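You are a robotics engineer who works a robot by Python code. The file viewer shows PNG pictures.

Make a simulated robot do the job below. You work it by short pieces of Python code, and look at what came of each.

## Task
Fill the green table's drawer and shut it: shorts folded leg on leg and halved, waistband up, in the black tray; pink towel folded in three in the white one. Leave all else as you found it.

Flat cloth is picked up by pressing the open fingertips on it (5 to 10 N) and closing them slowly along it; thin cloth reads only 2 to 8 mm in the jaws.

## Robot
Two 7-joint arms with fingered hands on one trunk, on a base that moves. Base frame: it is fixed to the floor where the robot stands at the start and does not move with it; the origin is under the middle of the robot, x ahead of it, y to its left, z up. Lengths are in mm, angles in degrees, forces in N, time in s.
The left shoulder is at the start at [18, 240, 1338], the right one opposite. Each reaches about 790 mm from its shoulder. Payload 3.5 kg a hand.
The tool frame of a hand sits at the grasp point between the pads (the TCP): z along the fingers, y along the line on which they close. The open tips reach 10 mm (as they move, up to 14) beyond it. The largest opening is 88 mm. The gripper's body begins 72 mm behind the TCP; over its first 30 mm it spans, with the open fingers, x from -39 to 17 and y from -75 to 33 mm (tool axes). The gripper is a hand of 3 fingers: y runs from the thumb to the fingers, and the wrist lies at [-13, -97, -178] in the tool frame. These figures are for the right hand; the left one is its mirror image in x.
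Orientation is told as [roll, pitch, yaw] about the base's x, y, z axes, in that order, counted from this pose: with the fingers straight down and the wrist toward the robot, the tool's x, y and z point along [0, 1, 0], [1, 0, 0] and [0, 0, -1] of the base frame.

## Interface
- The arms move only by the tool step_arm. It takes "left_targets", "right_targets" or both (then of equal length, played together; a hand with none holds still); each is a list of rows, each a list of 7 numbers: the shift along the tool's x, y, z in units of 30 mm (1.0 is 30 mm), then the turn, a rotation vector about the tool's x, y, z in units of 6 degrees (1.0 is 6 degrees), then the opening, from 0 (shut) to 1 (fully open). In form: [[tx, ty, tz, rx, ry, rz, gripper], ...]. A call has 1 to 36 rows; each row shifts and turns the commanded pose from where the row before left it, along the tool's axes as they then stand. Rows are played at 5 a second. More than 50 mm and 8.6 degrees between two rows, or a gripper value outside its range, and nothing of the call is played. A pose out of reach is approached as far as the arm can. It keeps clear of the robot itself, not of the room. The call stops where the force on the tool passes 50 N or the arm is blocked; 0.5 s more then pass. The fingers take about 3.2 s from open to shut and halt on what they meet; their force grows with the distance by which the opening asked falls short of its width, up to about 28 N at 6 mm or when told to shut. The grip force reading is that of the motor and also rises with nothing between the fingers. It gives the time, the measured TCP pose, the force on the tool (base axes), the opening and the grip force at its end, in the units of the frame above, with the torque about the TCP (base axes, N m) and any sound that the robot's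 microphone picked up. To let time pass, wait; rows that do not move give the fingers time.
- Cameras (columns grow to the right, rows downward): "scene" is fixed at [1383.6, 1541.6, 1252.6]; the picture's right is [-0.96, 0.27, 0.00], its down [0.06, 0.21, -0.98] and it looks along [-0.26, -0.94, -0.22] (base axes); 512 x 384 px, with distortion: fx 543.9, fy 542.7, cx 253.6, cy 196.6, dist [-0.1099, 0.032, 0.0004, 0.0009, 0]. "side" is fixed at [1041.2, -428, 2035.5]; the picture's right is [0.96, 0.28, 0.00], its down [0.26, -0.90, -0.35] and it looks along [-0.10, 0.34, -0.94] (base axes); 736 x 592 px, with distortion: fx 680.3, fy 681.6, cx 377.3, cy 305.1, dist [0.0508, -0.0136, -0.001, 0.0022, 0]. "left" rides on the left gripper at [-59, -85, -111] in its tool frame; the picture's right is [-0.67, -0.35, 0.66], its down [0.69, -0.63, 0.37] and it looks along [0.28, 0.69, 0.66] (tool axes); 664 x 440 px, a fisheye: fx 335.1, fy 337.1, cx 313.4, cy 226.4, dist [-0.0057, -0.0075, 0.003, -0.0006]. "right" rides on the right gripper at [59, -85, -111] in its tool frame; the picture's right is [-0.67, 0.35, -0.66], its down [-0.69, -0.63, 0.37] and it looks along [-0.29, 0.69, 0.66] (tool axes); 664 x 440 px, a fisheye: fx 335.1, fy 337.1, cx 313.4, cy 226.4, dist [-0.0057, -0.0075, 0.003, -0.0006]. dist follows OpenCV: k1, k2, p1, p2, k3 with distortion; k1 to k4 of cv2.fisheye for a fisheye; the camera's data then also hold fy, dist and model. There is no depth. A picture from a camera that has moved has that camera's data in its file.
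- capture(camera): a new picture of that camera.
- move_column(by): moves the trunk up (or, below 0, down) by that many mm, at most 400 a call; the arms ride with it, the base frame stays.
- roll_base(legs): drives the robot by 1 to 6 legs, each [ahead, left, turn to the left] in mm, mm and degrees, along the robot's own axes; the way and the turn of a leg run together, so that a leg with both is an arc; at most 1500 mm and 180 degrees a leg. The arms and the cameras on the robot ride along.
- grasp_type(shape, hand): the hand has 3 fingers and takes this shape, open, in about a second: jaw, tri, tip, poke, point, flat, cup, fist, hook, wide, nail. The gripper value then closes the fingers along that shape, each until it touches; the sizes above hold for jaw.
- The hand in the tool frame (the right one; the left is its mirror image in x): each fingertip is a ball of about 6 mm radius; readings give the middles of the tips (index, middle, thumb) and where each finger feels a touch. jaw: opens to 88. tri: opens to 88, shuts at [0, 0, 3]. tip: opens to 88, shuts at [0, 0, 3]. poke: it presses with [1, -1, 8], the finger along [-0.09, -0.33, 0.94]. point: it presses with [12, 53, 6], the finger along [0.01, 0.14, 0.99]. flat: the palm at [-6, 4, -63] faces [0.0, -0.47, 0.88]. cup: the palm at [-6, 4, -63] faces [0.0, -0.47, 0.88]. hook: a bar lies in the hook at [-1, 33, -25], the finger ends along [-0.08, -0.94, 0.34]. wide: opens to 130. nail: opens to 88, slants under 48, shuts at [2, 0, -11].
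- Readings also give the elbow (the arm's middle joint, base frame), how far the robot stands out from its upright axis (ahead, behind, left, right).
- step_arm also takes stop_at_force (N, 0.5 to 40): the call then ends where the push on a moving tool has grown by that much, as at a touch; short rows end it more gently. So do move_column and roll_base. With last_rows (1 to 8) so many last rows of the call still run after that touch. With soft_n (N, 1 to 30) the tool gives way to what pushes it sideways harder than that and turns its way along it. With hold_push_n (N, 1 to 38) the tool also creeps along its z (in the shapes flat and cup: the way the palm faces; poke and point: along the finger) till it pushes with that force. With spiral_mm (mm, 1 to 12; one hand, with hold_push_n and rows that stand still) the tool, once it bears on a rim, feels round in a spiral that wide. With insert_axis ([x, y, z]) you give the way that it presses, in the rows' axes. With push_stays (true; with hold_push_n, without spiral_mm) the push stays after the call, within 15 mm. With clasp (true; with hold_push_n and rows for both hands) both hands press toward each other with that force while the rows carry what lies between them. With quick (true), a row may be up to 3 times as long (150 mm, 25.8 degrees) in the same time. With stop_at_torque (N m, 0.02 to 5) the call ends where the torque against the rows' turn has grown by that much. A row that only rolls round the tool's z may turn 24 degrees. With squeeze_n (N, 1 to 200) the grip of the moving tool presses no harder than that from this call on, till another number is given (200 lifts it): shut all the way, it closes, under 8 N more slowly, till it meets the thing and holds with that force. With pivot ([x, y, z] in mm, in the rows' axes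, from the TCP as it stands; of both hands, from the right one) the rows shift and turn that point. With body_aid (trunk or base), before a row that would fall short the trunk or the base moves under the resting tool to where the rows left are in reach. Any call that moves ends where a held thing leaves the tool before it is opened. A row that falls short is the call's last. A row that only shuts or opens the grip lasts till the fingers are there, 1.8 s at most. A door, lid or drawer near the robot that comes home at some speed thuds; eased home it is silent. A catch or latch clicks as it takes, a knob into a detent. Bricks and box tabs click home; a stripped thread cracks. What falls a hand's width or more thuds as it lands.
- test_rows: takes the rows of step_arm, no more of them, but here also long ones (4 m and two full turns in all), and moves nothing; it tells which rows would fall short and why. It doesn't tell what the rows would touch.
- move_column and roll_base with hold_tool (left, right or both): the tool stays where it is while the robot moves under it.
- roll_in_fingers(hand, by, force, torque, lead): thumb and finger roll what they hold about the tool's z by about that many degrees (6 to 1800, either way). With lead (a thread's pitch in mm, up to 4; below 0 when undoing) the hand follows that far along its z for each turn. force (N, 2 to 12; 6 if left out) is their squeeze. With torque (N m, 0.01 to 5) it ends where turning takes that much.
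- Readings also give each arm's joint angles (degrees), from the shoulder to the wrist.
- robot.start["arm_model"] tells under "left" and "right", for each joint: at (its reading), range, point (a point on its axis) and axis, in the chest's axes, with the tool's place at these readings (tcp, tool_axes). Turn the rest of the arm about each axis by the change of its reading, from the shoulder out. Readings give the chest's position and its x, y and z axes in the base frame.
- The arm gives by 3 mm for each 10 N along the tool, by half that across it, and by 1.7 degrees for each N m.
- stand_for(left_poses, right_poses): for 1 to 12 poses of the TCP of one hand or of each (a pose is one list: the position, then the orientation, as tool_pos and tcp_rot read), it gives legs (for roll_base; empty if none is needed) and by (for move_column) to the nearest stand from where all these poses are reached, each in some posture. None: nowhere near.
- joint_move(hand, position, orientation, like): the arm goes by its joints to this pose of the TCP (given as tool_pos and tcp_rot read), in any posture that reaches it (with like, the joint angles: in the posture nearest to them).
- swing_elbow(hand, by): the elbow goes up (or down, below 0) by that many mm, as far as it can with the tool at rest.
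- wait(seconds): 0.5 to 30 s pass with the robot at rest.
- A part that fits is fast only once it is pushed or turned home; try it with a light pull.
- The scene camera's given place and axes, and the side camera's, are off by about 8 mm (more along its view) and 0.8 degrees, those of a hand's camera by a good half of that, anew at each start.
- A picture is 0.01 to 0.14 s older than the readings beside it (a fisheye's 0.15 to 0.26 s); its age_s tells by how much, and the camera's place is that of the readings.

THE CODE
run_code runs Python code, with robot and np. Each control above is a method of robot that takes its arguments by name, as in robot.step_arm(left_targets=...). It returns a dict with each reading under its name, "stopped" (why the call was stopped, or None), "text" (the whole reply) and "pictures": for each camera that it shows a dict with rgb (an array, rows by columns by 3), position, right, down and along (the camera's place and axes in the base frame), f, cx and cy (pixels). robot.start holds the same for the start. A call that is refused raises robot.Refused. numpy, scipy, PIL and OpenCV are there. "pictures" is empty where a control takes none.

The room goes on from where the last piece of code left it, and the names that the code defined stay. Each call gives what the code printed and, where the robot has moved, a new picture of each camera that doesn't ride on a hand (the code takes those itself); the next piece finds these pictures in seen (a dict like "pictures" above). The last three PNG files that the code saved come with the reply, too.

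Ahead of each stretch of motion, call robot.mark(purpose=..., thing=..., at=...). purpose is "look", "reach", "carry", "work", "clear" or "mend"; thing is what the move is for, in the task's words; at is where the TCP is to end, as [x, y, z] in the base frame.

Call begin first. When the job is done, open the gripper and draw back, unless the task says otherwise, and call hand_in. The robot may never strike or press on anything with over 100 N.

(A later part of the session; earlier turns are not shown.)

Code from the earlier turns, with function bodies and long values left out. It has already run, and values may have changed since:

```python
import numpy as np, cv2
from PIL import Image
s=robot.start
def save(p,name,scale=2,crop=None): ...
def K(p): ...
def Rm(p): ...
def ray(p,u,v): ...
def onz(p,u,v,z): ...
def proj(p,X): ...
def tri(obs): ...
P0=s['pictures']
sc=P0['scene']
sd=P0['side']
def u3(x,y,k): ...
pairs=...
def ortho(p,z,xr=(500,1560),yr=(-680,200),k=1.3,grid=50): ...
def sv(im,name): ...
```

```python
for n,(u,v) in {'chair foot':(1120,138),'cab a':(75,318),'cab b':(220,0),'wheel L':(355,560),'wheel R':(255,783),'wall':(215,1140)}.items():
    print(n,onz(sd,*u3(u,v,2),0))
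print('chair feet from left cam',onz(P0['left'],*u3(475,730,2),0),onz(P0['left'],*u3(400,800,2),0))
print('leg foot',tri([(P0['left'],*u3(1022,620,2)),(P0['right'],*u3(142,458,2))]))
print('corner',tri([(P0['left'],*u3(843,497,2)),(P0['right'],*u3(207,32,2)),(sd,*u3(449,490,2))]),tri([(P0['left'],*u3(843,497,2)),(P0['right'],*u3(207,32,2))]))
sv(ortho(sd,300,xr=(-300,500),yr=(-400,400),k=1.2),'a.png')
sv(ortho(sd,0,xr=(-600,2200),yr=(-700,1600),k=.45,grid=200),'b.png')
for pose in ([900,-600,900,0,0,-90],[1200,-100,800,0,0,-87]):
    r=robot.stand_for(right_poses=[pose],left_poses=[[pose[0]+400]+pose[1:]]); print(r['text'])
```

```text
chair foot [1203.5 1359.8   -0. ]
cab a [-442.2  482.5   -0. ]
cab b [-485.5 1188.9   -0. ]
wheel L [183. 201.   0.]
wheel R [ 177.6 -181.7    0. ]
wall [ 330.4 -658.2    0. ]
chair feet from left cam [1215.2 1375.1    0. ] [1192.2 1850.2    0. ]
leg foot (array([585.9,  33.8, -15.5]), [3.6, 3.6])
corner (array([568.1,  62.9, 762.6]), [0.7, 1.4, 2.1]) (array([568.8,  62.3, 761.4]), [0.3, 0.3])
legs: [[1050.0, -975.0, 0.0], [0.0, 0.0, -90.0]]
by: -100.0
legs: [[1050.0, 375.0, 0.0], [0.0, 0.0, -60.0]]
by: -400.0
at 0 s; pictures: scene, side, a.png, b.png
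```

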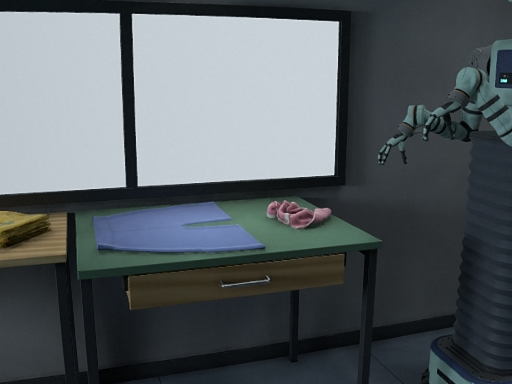

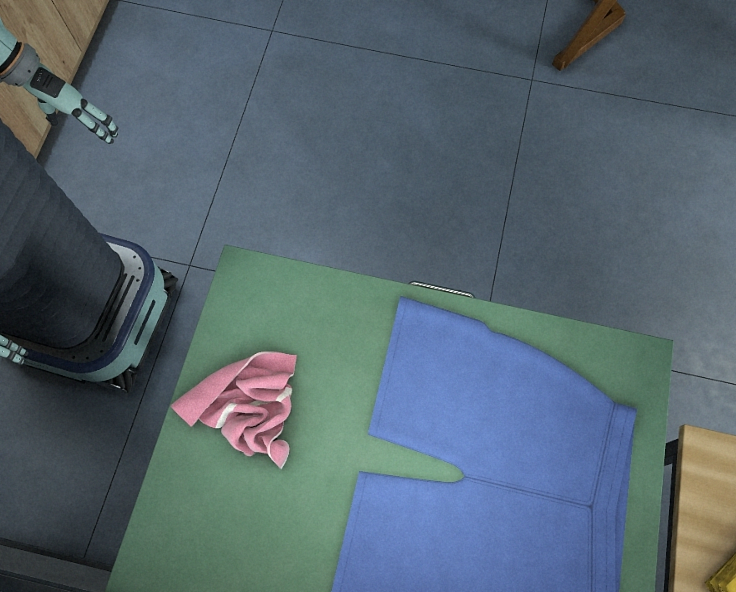

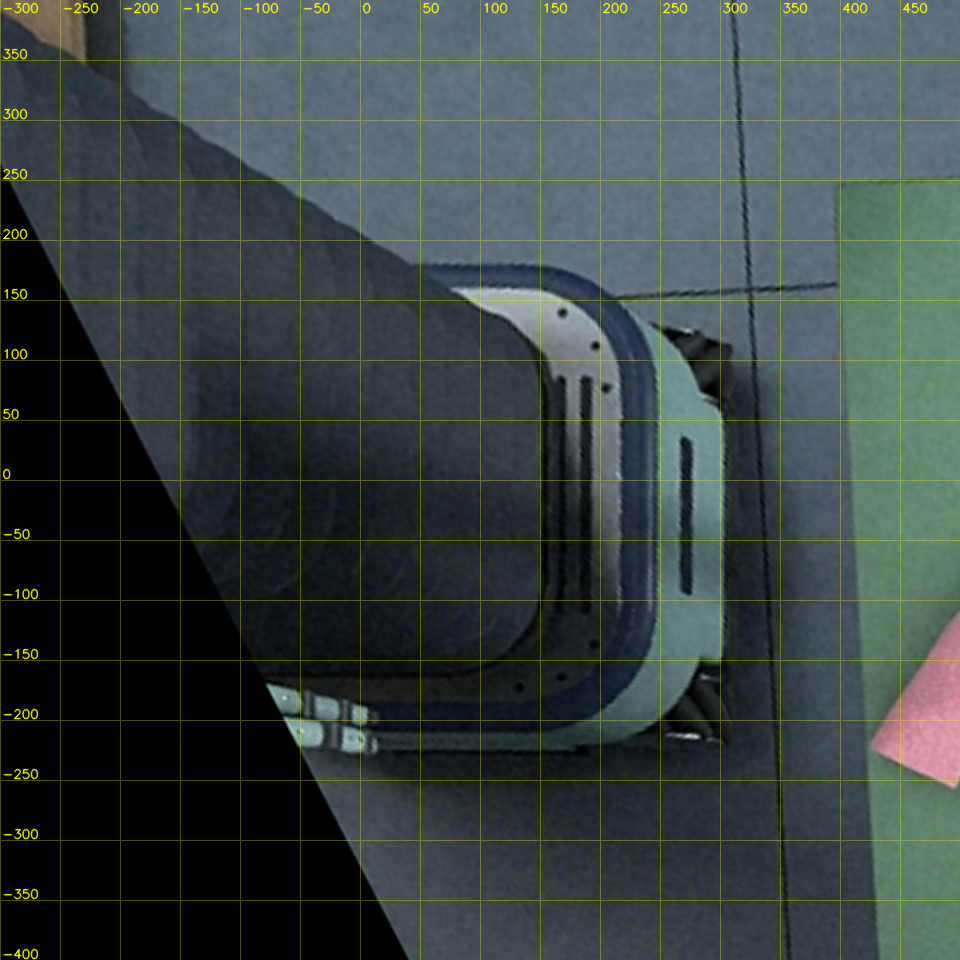

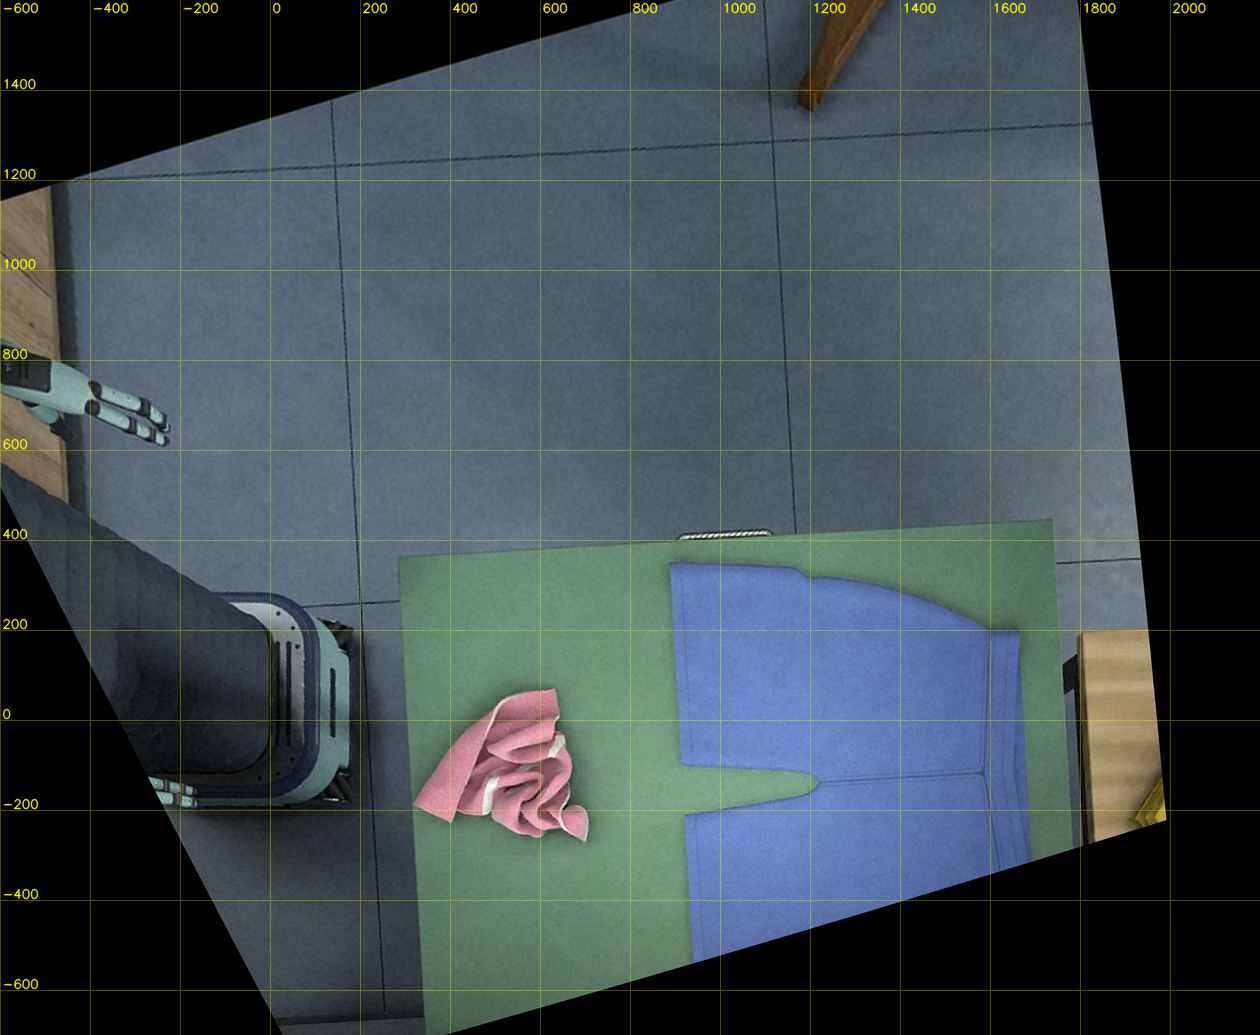

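```python
from scipy.spatial.transform import Rotation as Rot, Slerp
R0=np.array([[0,1,0],[1,0,0],[0,0,-1.]]).T
def rpy2R(r): return Rot.from_euler('xyz',r,degrees=True).as_matrix()@R0
def R2rpy(R): return Rot.from_matrix(R@R0.T).as_euler('xyz',degrees=True)
TH=3.2; O=np.array([568,64.]); eu=np.array([np.cos(np.radians(TH)),np.sin(np.radians(TH))]); ev=np.array([eu[1],-eu[0]])
HD=TH-90
def W(u,v,z): return np.array([*(O+u*eu+v*ev),z])
def T(X): X=np.array(X,float); d=X[:2]-O; return np.array([d@eu,d@ev,X[2]])
S=dict(s)
def upd(r,show=True):
    global S
    S.update({k:v for k,v in r.items() if k!='pictures'})
    if show: rep()
    return r
def rep():
    b=S['robot x, y, heading']
    print('t',S['time_s'],'stopped:',S['stopped'],'| base uv',T([b[0],b[1],0])[:2],'hd',b[2],'trunk',S['trunk travel left (down, up)'],'chest z',S['chest position'][2])
    for h in('left','right'):
        print(' ',h,'T',T(S[h+'_tool_pos']),'rot',S[h+'_tcp_rot'],'F',S[h+'_contact_force'],'w',S[h+'_width'],'gf',S[h+'_gripper_force'],'elbow',T(S[h+'_elbow']),'q',S[h+'_joint angles'])
    known=('time_s','left_','right_','trunk travel','robot x','stands out','chest ')
    for l in S['text'].split('\n'):
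        if not l.startswith(known) or 'touch' in l: print('  >',l)
def arc_leg(u,v,hd):
    b=S['robot x, y, heading']; P=W(u,v,0)[:2]-np.array(b[:2]); th=np.radians((hd-b[2]+180)%360-180)
    a=-np.radians(b[2])-th/2; c,sn=np.cos(a),np.sin(a); k=1 if abs(th)<1e-6 else (th/2)/np.sin(th/2)
    return [float(k*(c*P[0]-sn*P[1])),float(k*(sn*P[0]+c*P[1])),float(np.degrees(th))]
def orthoT(p,z,ur=(-60,980),vr=(-120,720),k=1.3,grid=50):
    us=np.arange(ur[0],ur[1],1/k); vs=np.arange(vr[0],vr[1],1/k)
    U,V=np.meshgrid(us,vs); xy=O+U.reshape(-1,1)*eu+V.reshape(-1,1)*ev
    uv=proj(p,np.c_[xy,np.full(len(xy),z)]).reshape(U.shape+(2,)).astype(np.float32)
    im=cv2.remap(p['rgb'],uv[...,0],uv[...,1],cv2.INTER_CUBIC)
    if grid:
        ov=im.copy(); gu=range(int(np.ceil(ur[0]/grid)*grid),int(ur[1]),grid); gv=range(int(np.ceil(vr[0]/grid)*grid),int(vr[1]),grid)
        for x in gu: c=int(round((x-ur[0])*k)); cv2.line(ov,(c,0),(c,im.shape[0]),(255,255,0),1)
        for y in gv: r=int(round((y-vr[0])*k)); cv2.line(ov,(0,r),(im.shape[1],r),(255,255,0),1)
        im=cv2.addWeighted(ov,.25,im,.75,0)
        for x in gu: c=int(round((x-ur[0])*k)); cv2.putText(im,str(x),(c+2,12),cv2.FONT_HERSHEY_SIMPLEX,.42,(255,255,0),1,cv2.LINE_AA)
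        for y in gv: r=int(round((y-vr[0])*k)); cv2.putText(im,str(y),(2,r-2),cv2.FONT_HERSHEY_SIMPLEX,.42,(255,255,0),1,cv2.LINE_AA)
    return im
def cap(c):
    r=robot.capture(camera=c); return r['pictures'][c]
leg=arc_leg(610,-450,HD); print(leg)
robot.mark(purpose='reach',thing='shorts',at=W(400,40,775).tolist())
r=upd(robot.roll_base(legs=[[x*0.35 for x in leg]]))
th=np.radians(leg[2]*.35); a=th/2; d=np.array(leg[:2])*.35*np.sin(a)/a
print('arc prediction',np.array([[np.cos(a),-np.sin(a)],[np.sin(a),np.cos(a)]])@d,S['robot x, y, heading'],list(r['pictures']))
P1={c:cap(c) for c in('left','right','side','scene')}
sv(orthoT(sd,768),'a.png'); save(P1['left'],'b.png',2); save(P1['right'],'c.png',2)
```

```text
[508.5843912399747, 1310.4459843756679, -87.0]
t 3.1 stopped: None | base uv [-259.8 -346. ] hd -30.7 trunk [-410.0, 45.0] chest z 1336.1
  left T [ 107.8 -179.5 1083.2] rot [0.2, 0.1, -30.7] F [2.0, 0.5, -1.0] w 87.6 gf 0.0 elbow [ -39.7 -435.9 1061. ] q [19.2, -4.2, -24.4, 122.8, 37.6, -137.5, 75.0]
  right T [-132.8   91.7  948.3] rot [0.1, 0.1, -30.6] F [-1.1, 0.1, -0.8] w 87.8 gf 0.1 elbow [-476.4  -60.7 1059. ] q [-10.8, 23.0, -4.0, 123.9, 40.3, -87.0, 38.8]
arc prediction [288.8 391.2] [289.3, 395.0, -30.7] []
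at 3 s; pictures: scene, side, a.png, b.png, c.png
```

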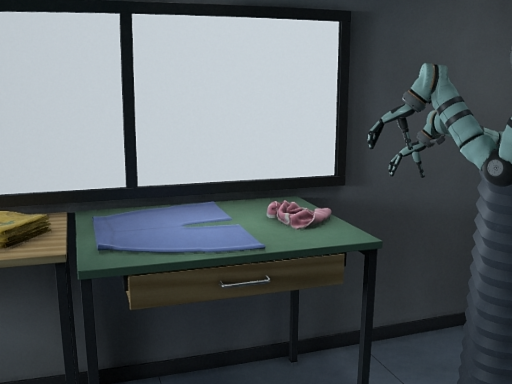

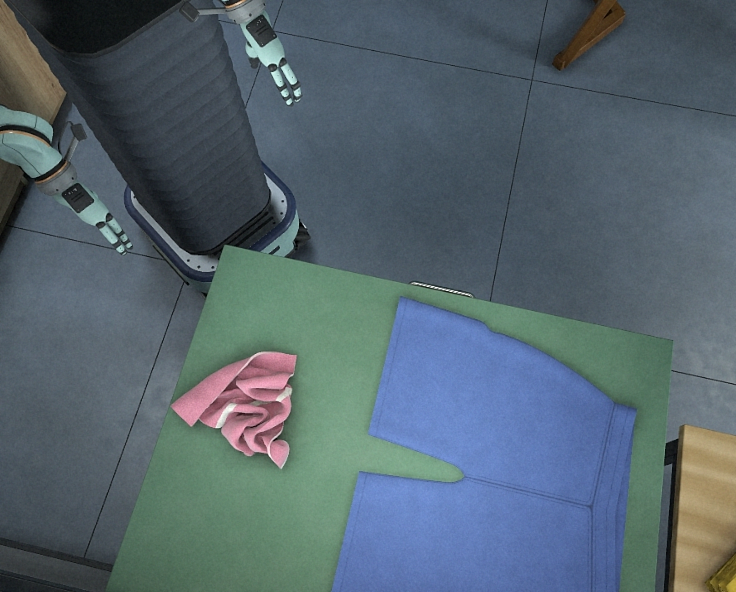

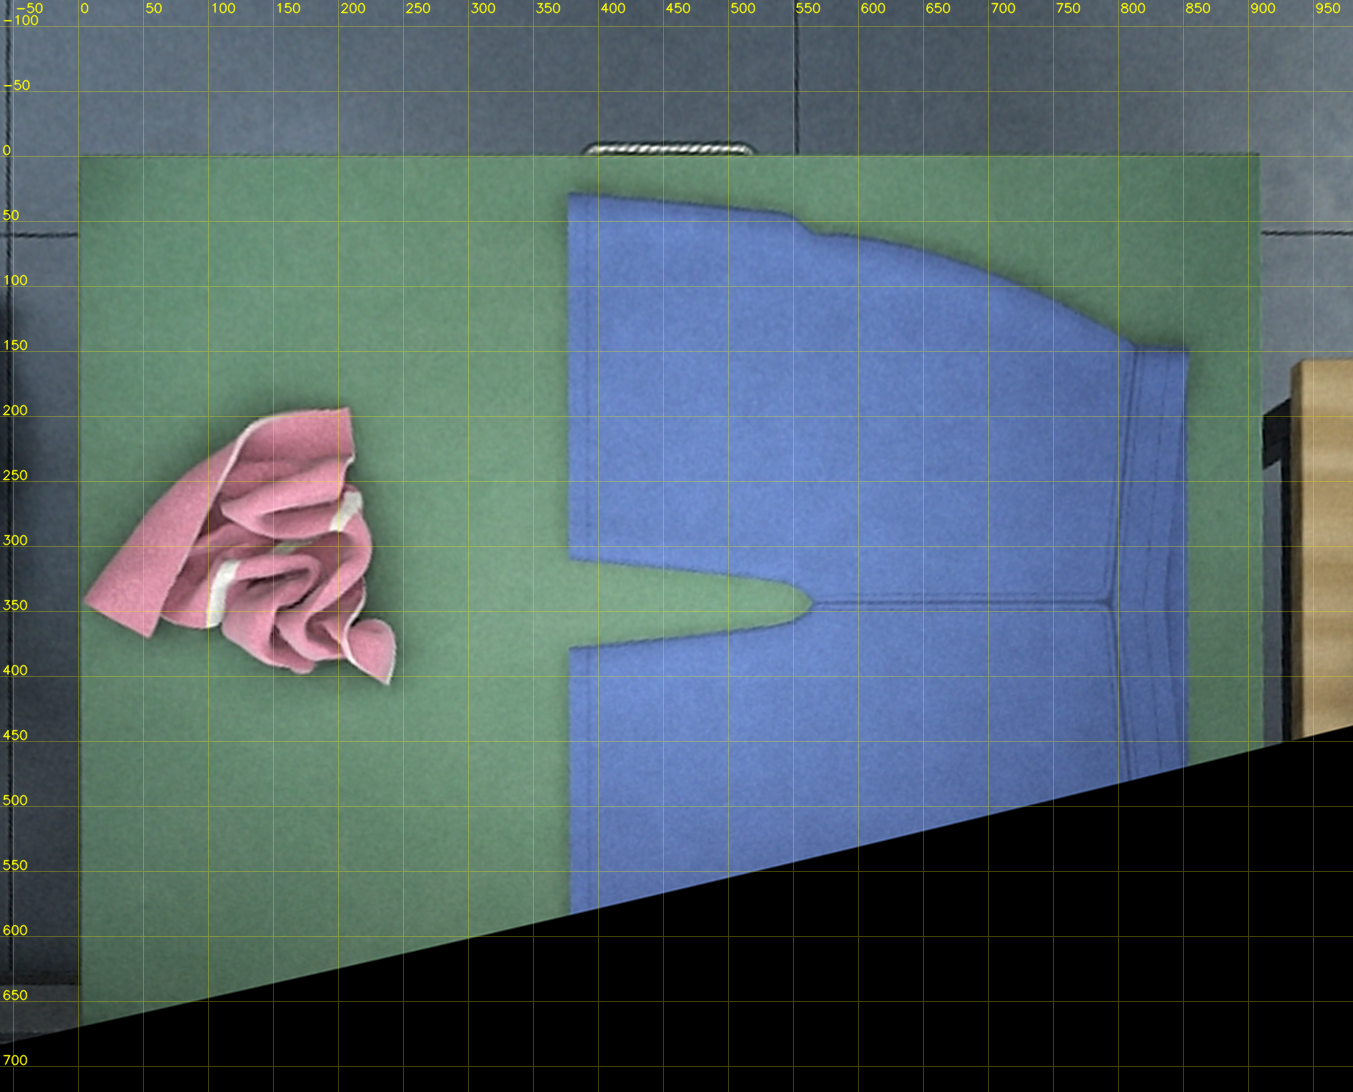

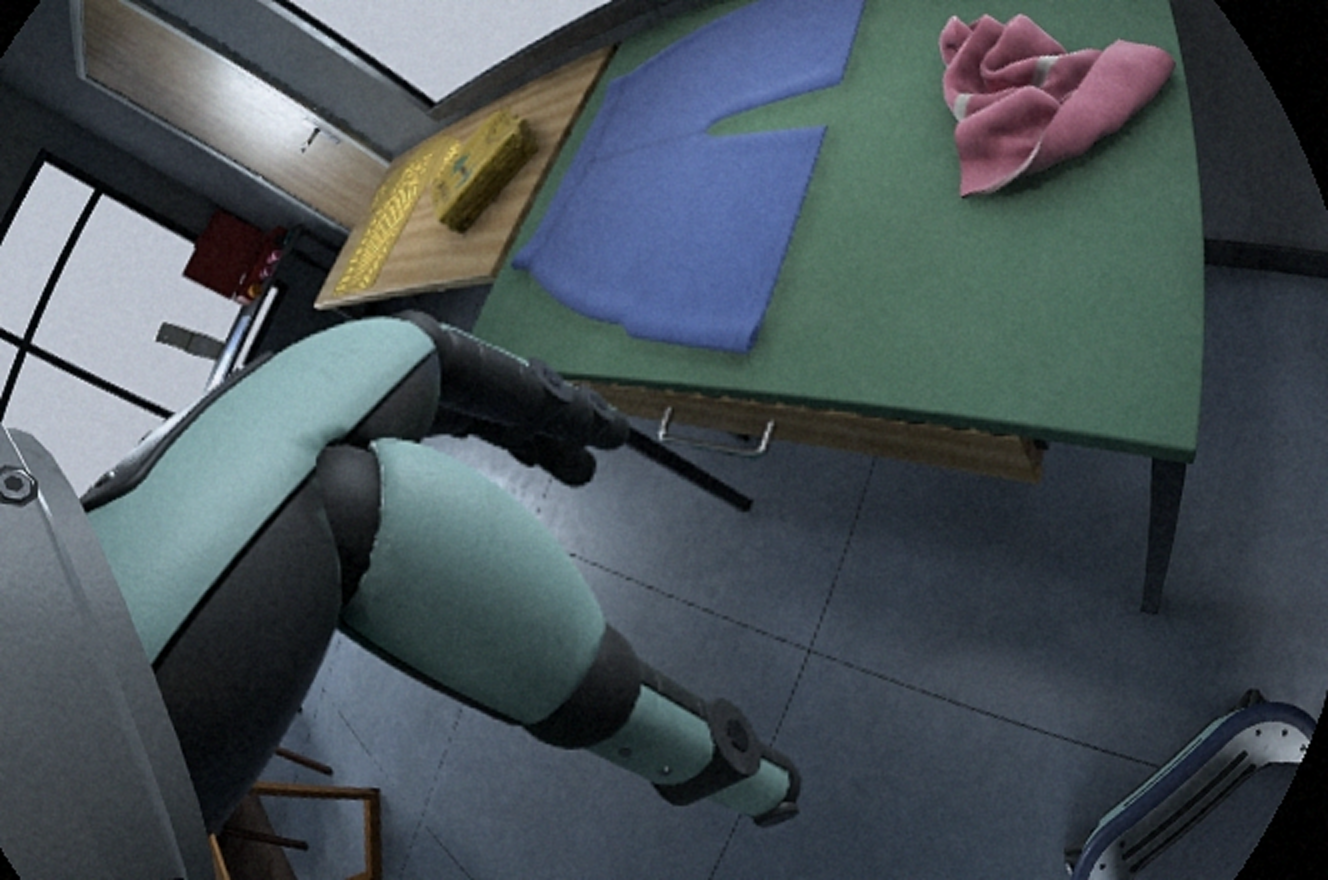

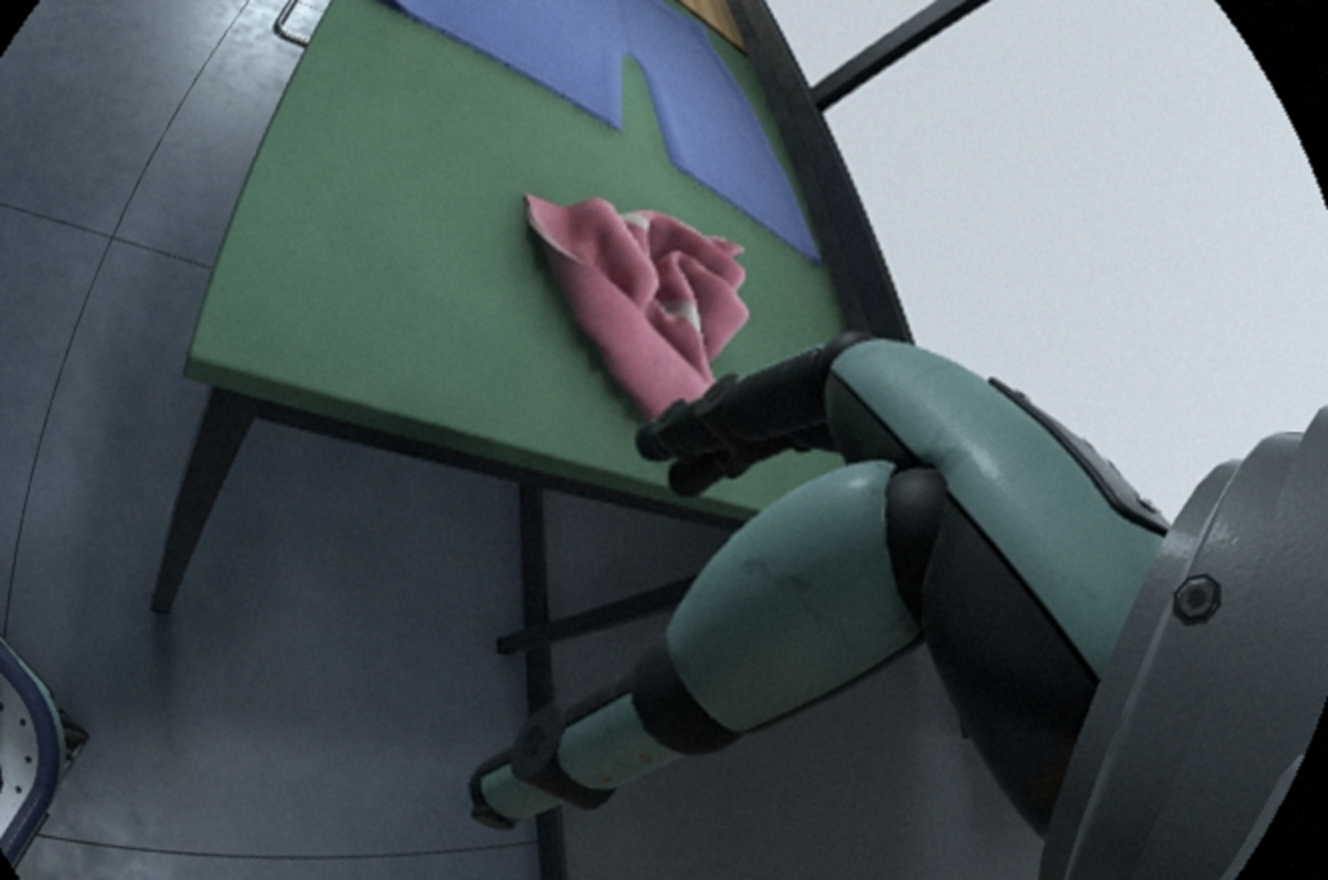

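```python
leg=arc_leg(612,-430,HD); print(leg)
r=upd(robot.roll_base(legs=[leg]))
P2={c:cap(c) for c in('left','right','side','scene')}
save(P2['left'],'b.png',2); save(P2['right'],'c.png',2)
print(r['text'])
```

```text
[349.65561159908987, 842.1045712276217, -56.099999999999994]
t 8.4 stopped: None | base uv [ 604.4 -418.8] hd -87.2 trunk [-410.0, 45.0] chest z 1336.1
  left T [ 674.4  -21.6 1082.8] rot [0.1, 0.1, -87.3] F [0.9, 2.0, -0.3] w 87.6 gf 0.1 elbow [ 805.3 -287.5 1061. ] q [19.2, -4.2, -24.4, 122.8, 37.6, -137.5, 75.0]
  right T [315.3 -73.6 948.5] rot [0.0, 0.1, -87.3] F [-0.6, 0.0, -0.2] w 87.8 gf 0.0 elbow [ 251.3 -445.7 1059. ] q [-10.8, 23.0, -4.0, 123.9, 40.3, -87.0, 38.8]
  > cut short: leg 1
time_s: 8.4
left_tool_pos: [1240.1, 123.2, 1082.8]
left_tcp_rot: [0.1, 0.1, -87.3]
left_contact_force: [0.9, 2.0, -0.3]
left_torque: [-0.27, 0.16, -0.05]
left_width: 87.6
left_gripper_force: 0.1
left_shape: jaw
left_fingertips: [[-4.8, 48.6, 1.7], [9.1, 49.6, 2.8], [0.1, -50.6, 0.7]]
left_joint angles: [19.2, -4.2, -24.4, 122.8, 37.6, -137.5, 75.0]
left_elbow: [1356.0, 396.0, 1061.0]
right_tool_pos: [878.7, 155.1, 948.5]
right_tcp_rot: [0.0, 0.1, -87.3]
right_contact_force: [-0.6, 0.0, -0.2]
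right_torque: [-0.01, 0.05, 0.21]
right_width: 87.8
right_gripper_force: 0.0
right_shape: jaw
right_fingertips: [[4.8, 48.7, 1.3], [-8.5, 49.4, 2.9], [0.1, -50.0, 1.2]]
right_joint angles: [-10.8, 23.0, -4.0, 123.9, 40.3, -87.0, 38.8]
right_elbow: [794.0, 523.0, 1059.0]
trunk travel left (down, up): [-410.0, 45.0]
robot x, y, heading: [1148.1, 515.9, -87.2]
stands out: [460.0, 240.0, 300.0, 420.0]
chest position: [1149.2, 544.9, 1336.1]
chest axes: [[0.0476, -0.9988, -0.0073], [0.9989, 0.0476, 0.0004], [-0.0001, -0.0074, 1.0]]
cut short: leg 1
at 8 s; pictures: scene, side, b.png, c.png
```

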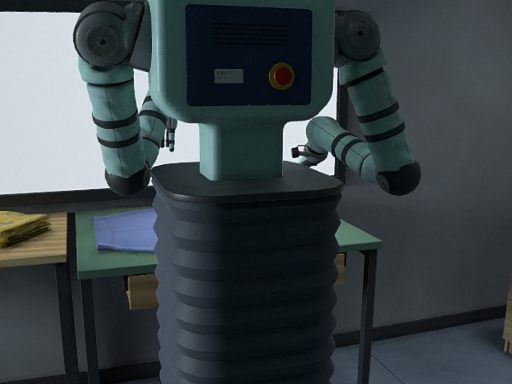

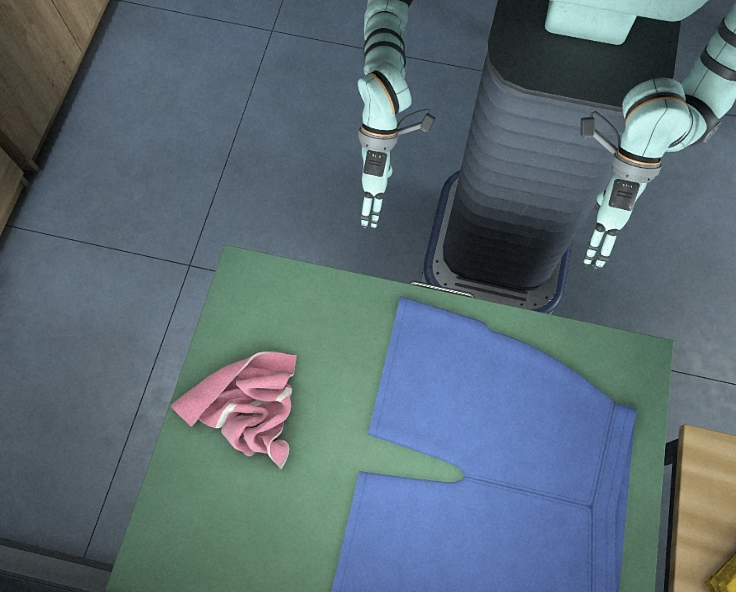

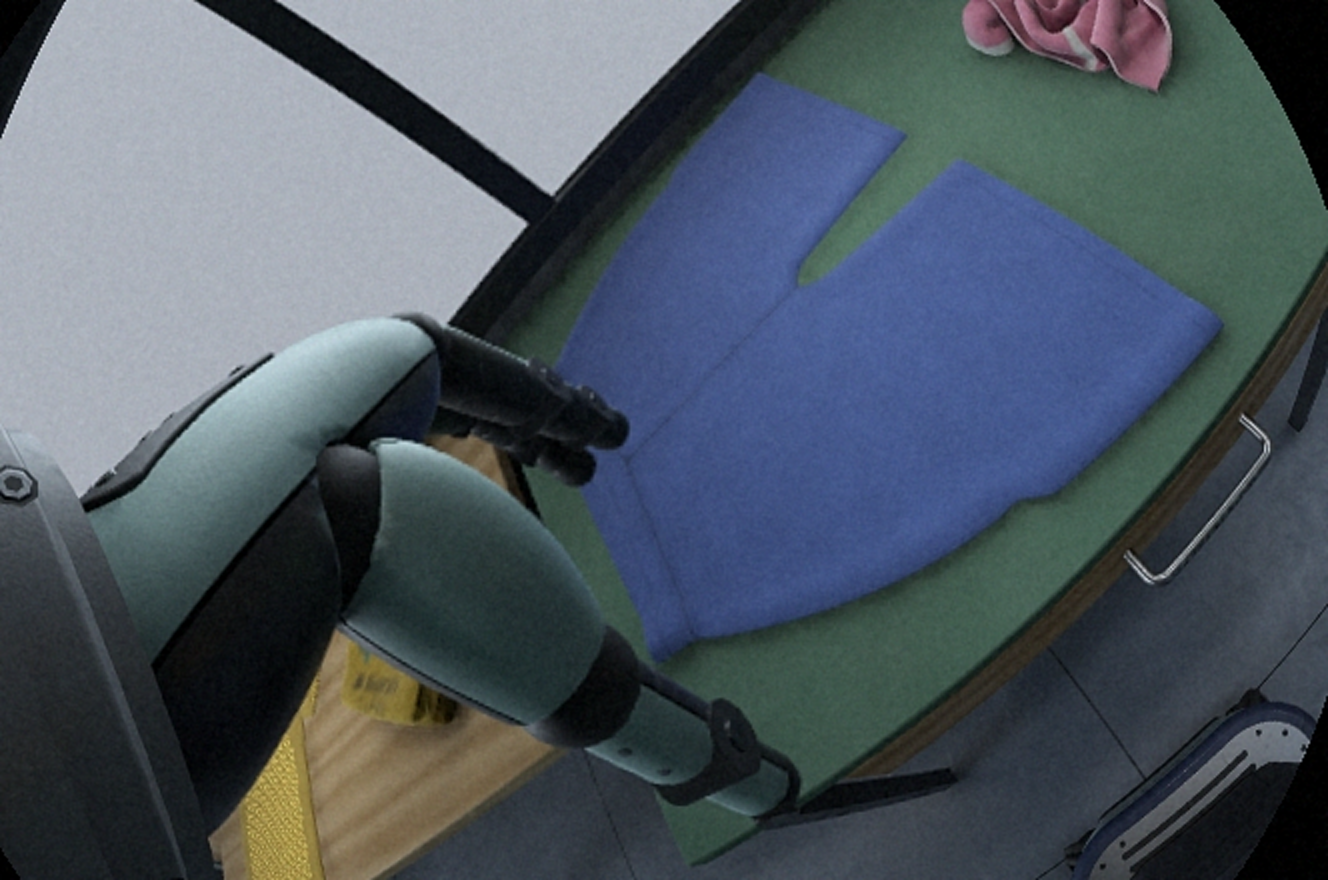

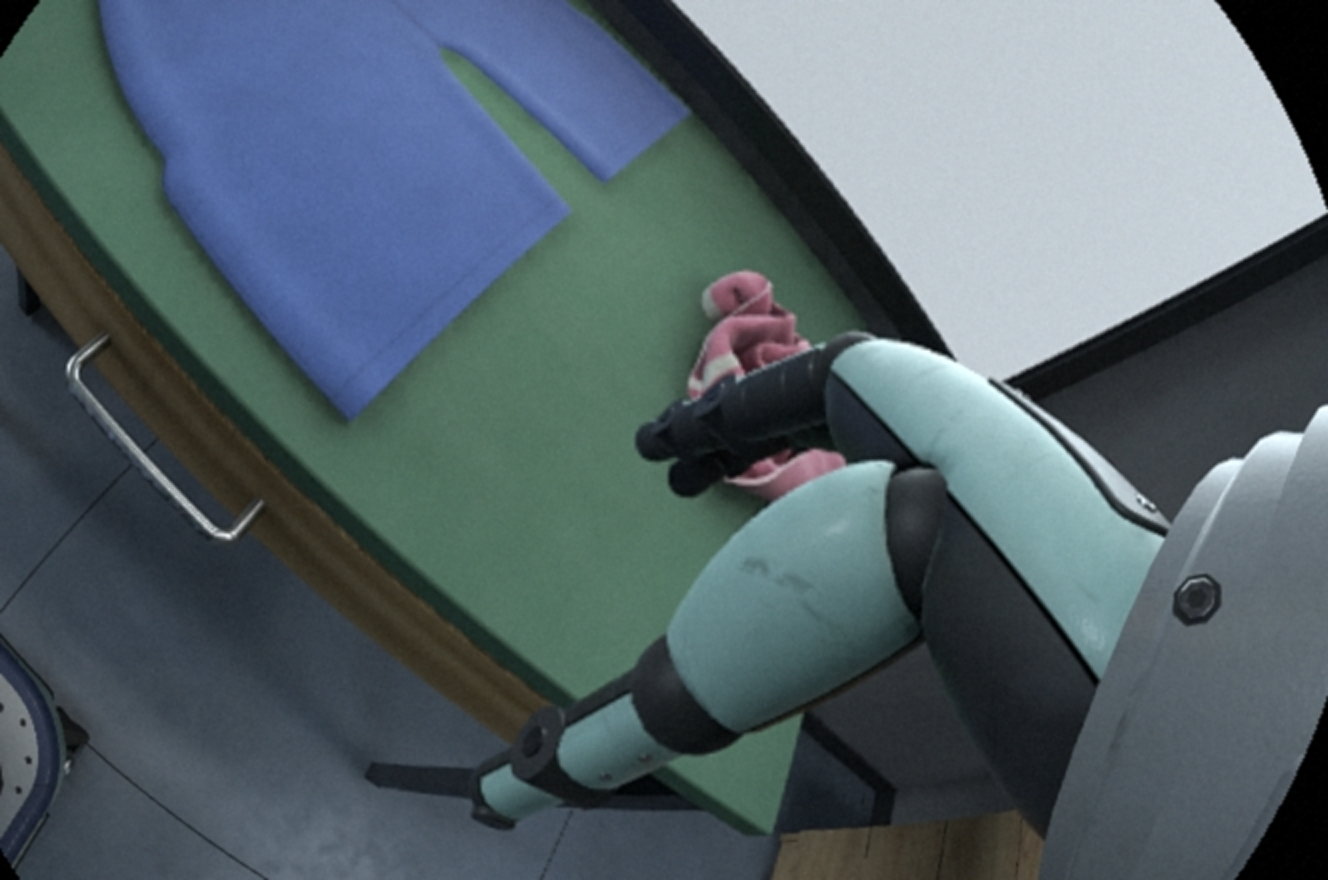

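```python
from scipy.optimize import least_squares
V={'sd':('side',sd,2),'sc':('scene',sc,3),'l0':('left',P0['left'],2),'r0':('right',P0['right'],2),'l1':('left',P1['left'],2),'r1':('right',P1['right'],2),'l2':('left',P2['left'],2),'r2':('right',P2['right'],2)}
OB={'c0':{'sd':(449,490),'sc':(1146,722),'l0':(843,497),'r0':(207,32),'l1':(1196,450),'r1':(189,358),'r2':(770,833)},
'c1':{'sd':(1346,681),'sc':(235,815),'l0':(524,169),'l2':(690,864)},
'hemo':{'sd':(803,593),'sc':(796,740),'l0':(659,256),'l1':(749,350),'l2':(1224,324),'r2':(350,420)},
'hemi':{'sd':(737,868),'sc':(718,675),'l0':(814,88),'l1':(826,127),'r1':(622,129),'l2':(960,160),'r2':(570,210)},
'hemi2':{'sd':(720,943),'sc':(696,657),'l0':(852,47),'l1':(842,83),'l2':(907,135),'r2':(608,181)},
'hemo2':{'sc':(641,605),'r1':(820,264),'l2':(759,72),'r2':(691,112)},
'crotch':{'sd':(929,955),'l0':(746,47),'l1':(706,130),'r1':(627,56),'l2':(799,286),'r2':(442,48)},
'wseam':{'sd':(1184,1014),'l2':(627,459)},
'waist':{'sd':(1272,818),'sc':(295,742),'l1':(513,263),'l2':(656,660)},
'tA':{'sd':(593,711),'l0':(846,201),'l1':(962,196),'r1':(527,195),'l2':(1158,91)},
'ha':{'sc':(801,827),'l0':(671,319),'l1':(772,421),'l2':(1243,416),'r2':(261,503)},
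'hb':{'sc':(663,845),'l1':(669,409),'l2':(1128,553),'r2':(107,339)},
'hca':{'sc':(808,839),'sd':(824,565),'l0':(656,331),'l1':(762,452),'l2':(1269,449),'r2':(226,538)},
'hcb':{'sc':(668,856),'sd':(945,591),'l0':(617,290),'l1':(663,437),'l2':(1153,583),'r2':(72,370)},
'fl':{'sd':(379,531),'l0':(752,494),'l1':(812,651),'r1':(113,237)},
}
cams=['side','scene','left','right']
def corr(p,x):
    q=dict(p); R=Rm(p); R2=Rot.from_rotvec(np.radians(x[3:])).as_matrix()@R
    q['position']=np.array(p['position'])+R.T@x[:3]; q['right'],q['down'],q['along']=R2; return q
names=list(OB); X0=np.array([tri([(V[k][1],*u3(*uv,V[k][2])) for k,uv in OB[n].items()])[0] for n in names])
def res(x,detail=False):
    C={c:x[6*i:6*i+6] for i,c in enumerate(cams)}; X=x[24:].reshape(-1,3); out=[]
    VV={k:corr(v[1],C[v[0]]) for k,v in V.items()}
    for n,Xi in zip(names,X):
        for k,uv in OB[n].items():
            e=proj(VV[k],Xi)[0]-np.array(u3(*uv,V[k][2])); out+=list(e/0.7)
            if detail and np.hypot(*e)>1.5: print(n,k,e)
    out.append(X[names.index('fl'),2]/1); out.append((X[0,2]-X[1,2])/.5)
    for c in cams:
        k=1 if c in('side','scene') else .55
        out+=list(C[c][:3]/(np.array([5,5,8])*k))+list(C[c][3:]/(.5*k))
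    return np.array(out)
so=least_squares(res,np.r_[np.zeros(24),X0.ravel()],loss='soft_l1'); res(so.x,True)
CC={c:so.x[6*i:6*i+6] for i,c in enumerate(cams)}
for c in cams: print(c,np.round(CC[c],2).tolist())
for n,Xi in zip(names,so.x[24:].reshape(-1,3)): print(n,T(Xi))
def cap(c): return corr(robot.capture(camera=c)['pictures'][c],CC[c])
```

```text
c0 l0 [1.7 0.1]
c1 l0 [-1.5 -0.6]
hemo l0 [-1.5  0.8]
crotch l0 [ 2.  -0.4]
crotch r1 [ 2.6 -0.3]
ha l0 [ 1.  -3.4]
hcb l0 [-0.2 -2. ]
fl sd [289.2  57.4]
fl l0 [-0.3  1.5]
side [-2.67, -11.63, -1.93, 0.69, -0.53, 0.08]
scene [-1.73, 0.56, -12.69, -0.08, 0.57, 0.17]
left [-0.71, 2.77, 9.59, 0.41, 0.03, 0.28]
right [-2.53, -0.19, 4.52, 0.12, 0.21, 0.39]
c0 [  5.2  -3.7 748.4]
c1 [929.1  -8.3 748.3]
hemo [388.1  27.2 755.2]
hemi [389.4 307.2 751.2]
hemi2 [389.3 379.7 752.5]
hemo2 [391.4 659.3 754. ]
crotch [578.9 344.2 749.5]
wseam [810.5 343.5 754.3]
waist [868.6 148.8 762.7]
tA [216.3 193.3 753.8]
ha [396.8 -10.  677.7]
hb [537.8 -10.7 676.1]
hca [399.5 -40.5 675. ]
hcb [537.4 -40.4 673.1]
fl [ 616.8 -225.7    0.3]
at 8 s; pictures: none, as the robot has not moved
```

```python
def tips_world(st,h):
    R=rpy2R(st[h+'_tcp_rot']); return [np.array(st[h+'_tool_pos'])+R@np.array(t) for t in st[h+'_fingertips']]
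S2=dict(S)
def overlay(p,pts,crop,k=8):
    im=cv2.resize(p['rgb'][crop[1]:crop[3],crop[0]:crop[2]],None,fx=k,fy=k,interpolation=cv2.INTER_CUBIC)
    for q in proj(p,pts):
        c=((q-crop[:2]+.5)*k-.5); cv2.circle(im,(int(c[0]),int(c[1])),3,(255,0,0),-1)
    return im
def around(p,pts,r=25,k=8):
    c=proj(p,pts[:2]).mean(0).astype(int); x=int(np.clip(c[0]-r,0,p['rgb'].shape[1]-2*r)); y=int(np.clip(c[1]-r,0,p['rgb'].shape[0]-2*r)); print(x,y)
    return overlay(p,pts,np.array([x,y,x+2*r,y+2*r]),k)
ims=[around(P2['side'],tips_world(S2,'left')),around(P2['side'],tips_world(S2,'right')),around(sd,tips_world(s,'left')),around(sd,tips_world(s,'right'))]
ims2=[around(P2['left'],tips_world(S2,'left')),around(P2['left'],tips_world(S2,'left')[2:]*2),around(P2['right'],tips_world(S2,'right')),around(P2['right'],tips_world(S2,'right')[2:]*2)]
ims3=[around(sc,tips_world(s,'left')),around(sc,tips_world(s,'right')),around(P2['scene'],tips_world(S2,'left')),ims[0]*0]
sv(np.vstack([np.hstack(ims),np.hstack(ims2),np.hstack(ims3)]),'a.png')
```

```text
573 237
349 200
90 112
1 333
263 200
345 363
313 199
230 361
394 108
350 133
133 116
at 8 s; pictures: a.png
```

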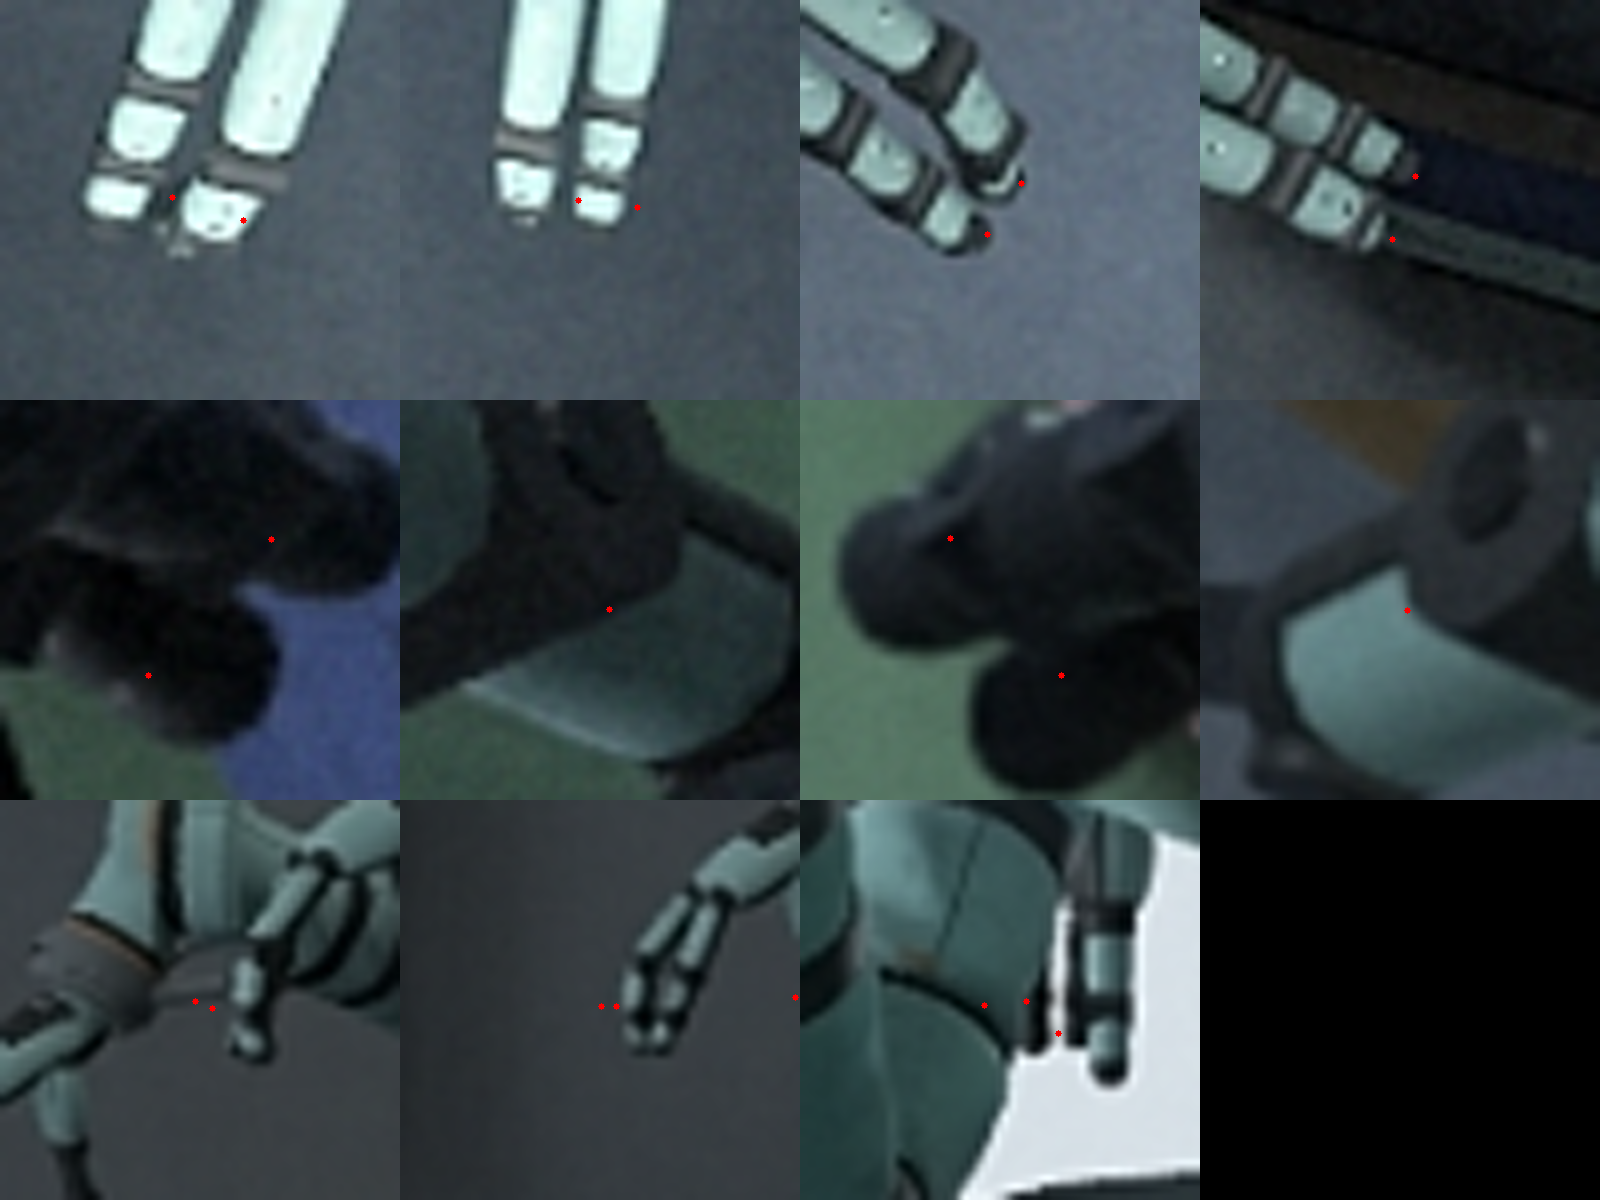

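```python
del OB['fl']['sd']
def pz(o,x,y): return (o[0]+(x+.5)/8-.5,o[1]+(y+.5)/8-.5)
tl2,tr2,tl0,tr0=tips_world(S2,'left'),tips_world(S2,'right'),tips_world(s,'left'),tips_world(s,'right')
KN=[('sd',tl2[1],pz((573,237),180,232),1),('sd',tr2[1],pz((349,200),124,208),1),('sd',tl0[0],pz((90,112),158,232),1),('sd',tr0[0],pz((1,333),195,165),1),
('l2',tl2[0],pz((263,200),335,135),2),('l2',tl2[1],pz((263,200),205,270),2),('r2',tr2[0],pz((313,199),115,172),2),('r2',tr2[1],pz((313,199),243,312),2),
('l2',tl2[2],(387,397),6),('r2',tr2[2],pz((230,361),140,300),6),
('sc',tl0[1],pz((394,108),250,240),.7),('sc',tr0[0],pz((350,133),237,237),.7),('sc',tl2[1],pz((133,116),235,237),.7),('sc',tl2[2],pz((133,116),308,265),.7)]
def res2(x,detail=False):
    C={c:x[6*i:6*i+6] for i,c in enumerate(cams)}; out=list(res(x,detail))
    for k,X,uv,sg in KN:
        e=proj(corr(V[k][1],C[V[k][0]]),X)[0]-np.array(uv); out+=list(e/sg)
        if detail: print(k,e,end='; ')
    return np.array(out)
so=least_squares(res2,np.r_[np.zeros(24),X0.ravel()],loss='soft_l1'); res2(so.x,True); print()
CC={c:so.x[6*i:6*i+6] for i,c in enumerate(cams)}
for c in cams: print(c,np.round(CC[c],2).tolist())
for n,Xi in zip(names,so.x[24:].reshape(-1,3)): print(n,T(Xi))
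```

```text
c0 l0 [1.5 0.3]
hemo l0 [-1.5  1.1]
hemo l1 [-0.6  1.6]
crotch l0 [ 2.  -0.2]
crotch r1 [ 2.  -0.2]
waist l1 [0.1 1.6]
ha l0 [ 1.2 -3.2]
hcb sd [1.3 1.3]
hcb l0 [-0.1 -1.8]
sd [ 0.5 -0.6]; sd [ 2.1 -1. ]; sd [0.2 0.3]; sd [-0.6 -0.1]; l2 [ 0.3 -0.6]; l2 [ 0.3 -0.2]; r2 [0.9 0.7]; r2 [-1.1  0.2]; l2 [-3.6 -3.2]; r2 [ 2.8 -5.9]; sc [ 0.1 -0.1]; sc [ 2.3 -0.1]; sc [ 0.1 -0. ]; sc [ 0.2 -0.1]; 
side [5.68, -5.02, -8.48, 0.28, -0.15, 0.14]
scene [-1.78, -0.82, -10.26, -0.34, 0.51, 0.05]
left [-4.14, -0.52, 4.82, 0.32, 0.14, 0.4]
right [1.82, -2.43, 0.18, -0.05, -0.03, 0.36]
c0 [  5.3  -2.6 757.4]
c1 [925.9  -8.  757.3]
hemo [387.3  27.7 764.4]
hemi [389.1 307.3 761. ]
hemi2 [389.1 379.5 762.5]
hemo2 [390.8 657.7 765.5]
crotch [578.  343.7 759.6]
wseam [808.4 342.4 764. ]
waist [865.8 148.4 772.6]
tA [216.2 193.9 763.1]
ha [396.1  -8.9 686.8]
hb [536.4  -9.6 685.2]
hca [398.8 -39.6 684.9]
hcb [535.8 -39.6 682.9]
fl [ 628.6 -222.1    0. ]
at 8 s; pictures: none, as the robot has not moved
```

```python
ZT=757.
def RT(roll=0,pitch=0,yaw=0): return rpy2R([roll,pitch,HD+yaw])
G={'left':1.0,'right':1.0}
def cur(h): return np.array(S[h+'_tool_pos'],float),rpy2R(S[h+'_tcp_rot'])
def rows_from(h,poses):
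    p,R=cur(h); out=[]
    for q,Q,g in poses:
        out.append([*(R.T@(q-p)/30),*(np.degrees(Rot.from_matrix(R.T@Q).as_rotvec())/6),float(np.clip(g,0,1))]); p,R=q,Q
    return [[float(x) for x in r] for r in out]
from scipy.interpolate import PchipInterpolator
def sample(h,wps,n,ts=None,ease=True):
    """wps: list of (uvz, R or None, grip or None); smooth path through them in n rows"""
    p,R=cur(h); Ps=[T(p)];Rs=[R];Gs=[G[h]]
    for w in wps:
        Ps.append(np.array(w[0],float) if w[0] is not None else Ps[-1]); Rs.append(w[1] if len(w)>1 and w[1] is not None else Rs[-1]); Gs.append(w[2] if len(w)>2 and w[2] is not None else Gs[-1])
    Ps=np.array(Ps)
    if ts is None:
        d=np.array([max(np.linalg.norm(Ps[i+1]-Ps[i]),5*np.degrees(Rot.from_matrix(Rs[i].T@Rs[i+1]).magnitude()),1e-3) for i in range(len(Ps)-1)])
        ts=np.r_[0,np.cumsum(d)]/d.sum()
    else: ts=np.r_[0,ts]/ts[-1]
    x=np.arange(1,n+1)/n
    if ease: x=.5*x+.5*(3*x*x-2*x**3)
    x=np.clip(x,0,1)
    Pi=PchipInterpolator(ts,Ps)(x); Ri=Slerp(ts,Rot.from_matrix(np.array(Rs)))(x).as_matrix(); Gi=np.interp(x,ts,Gs)
    return [(W(*a),b,c) for a,b,c in zip(Pi,Ri,Gi)]
def mkrows(left=None,right=None,n=10,ts=None,ease=True,hold=0):
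    a={}
    for h,w in(('left',left),('right',right)):
        if w is not None:
            rr=rows_from(h,sample(h,w,n,ts,ease)); rr+=[[0,0,0,0,0,0,rr[-1][6]]]*hold; a[h+'_targets']=rr
    return a
def test(**k):
    r=robot.test_rows(**mkrows(**k)); print(r['text']); return r
def go(left=None,right=None,n=10,ts=None,ease=True,hold=0,show=True,**k):
    a=mkrows(left,right,n,ts,ease,hold)
    r=robot.step_arm(**a,**k)
    for h in G:
        if h+'_targets' in a: G[h]=a[h+'_targets'][-1][6]
    return upd(r,show)
def mark(p,t,uvz): robot.mark(purpose=p,thing=t,at=[round(float(x),1) for x in W(*uvz)])
kw=dict(left=[((842,187,1005),RT(),.64)],right=[((411,68,1000),RT(),.64)],n=9)
test(**kw)
mark('reach','shorts',(411,68,770))
go(**kw)
upd(robot.move_column(by=-200))
print(S['left_fingertips'],S['right_fingertips'])
P3={c:cap(c) for c in('left','right','side')}
save(P3['left'],'b.png',2); save(P3['right'],'c.png',2)
```

```text
every row is in reach
left fingertips at the last pose, as now bent (base frame): [[1417.0, -124.0, 1004.0], [1431.0, -124.0, 1003.0], [1417.0, -25.0, 1005.0]]
right fingertips at the last pose, as now bent (base frame): [[990.0, -29.0, 1000.0], [976.0, -30.0, 999.0], [980.0, 70.0, 1001.0]]
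t 11.2 stopped: None | base uv [ 604.4 -418.8] hd -87.2 trunk [-410.0, 45.0] chest z 1336.4
  left T [ 842.6  186.8 1005.2] rot [0.0, 0.1, -86.7] F [1.0, 0.7, -0.7] w 58.1 gf 0.1 elbow [ 946.7 -182.4 1150. ] q [39.9, 27.0, -20.9, 72.9, 46.5, -79.8, 46.5]
  right T [ 411.4   67.9 1000.6] rot [-0.2, -0.1, -86.8] F [-2.5, -0.1, 0.0] w 59.0 gf 0.1 elbow [ 318.3 -282.7 1065. ] q [18.9, 11.5, -9.9, 104.4, 36.0, -100.7, 48.1]
  > left joints allow a turn about the tool's z of: [70.0, -80.0]
  > right joints allow a turn about the tool's z of: [50.0, -280.0]
t 14.2 stopped: None | base uv [ 604.4 -418.8] hd -87.2 trunk [-210.0, 245.0] chest z 1132.0
  left T [842.2 185.  807.6] rot [0.0, 0.0, -86.7] F [3.2, -0.6, 0.2] w 58.1 gf 0.1 elbow [ 940.2 -174.8  901. ] q [38.3, 24.3, -9.3, 89.7, 44.9, -93.0, 47.8]
  right T [411.6  66.4 803.2] rot [-0.1, -0.1, -86.7] F [-0.7, -0.6, -0.1] w 59.0 gf 0.0 elbow [ 387.2 -279.8  836. ] q [20.0, -2.7, 1.6, 116.7, 30.0, -108.6, 36.5]
[[-5.0, 33.9, 4.0], [9.1, 33.9, 3.6], [0.0, -34.6, 3.3]] [[5.9, 34.6, 3.7], [-8.8, 34.2, 3.5], [0.2, -34.5, 2.7]]
at 14 s; pictures: scene, side, b.png, c.png
```

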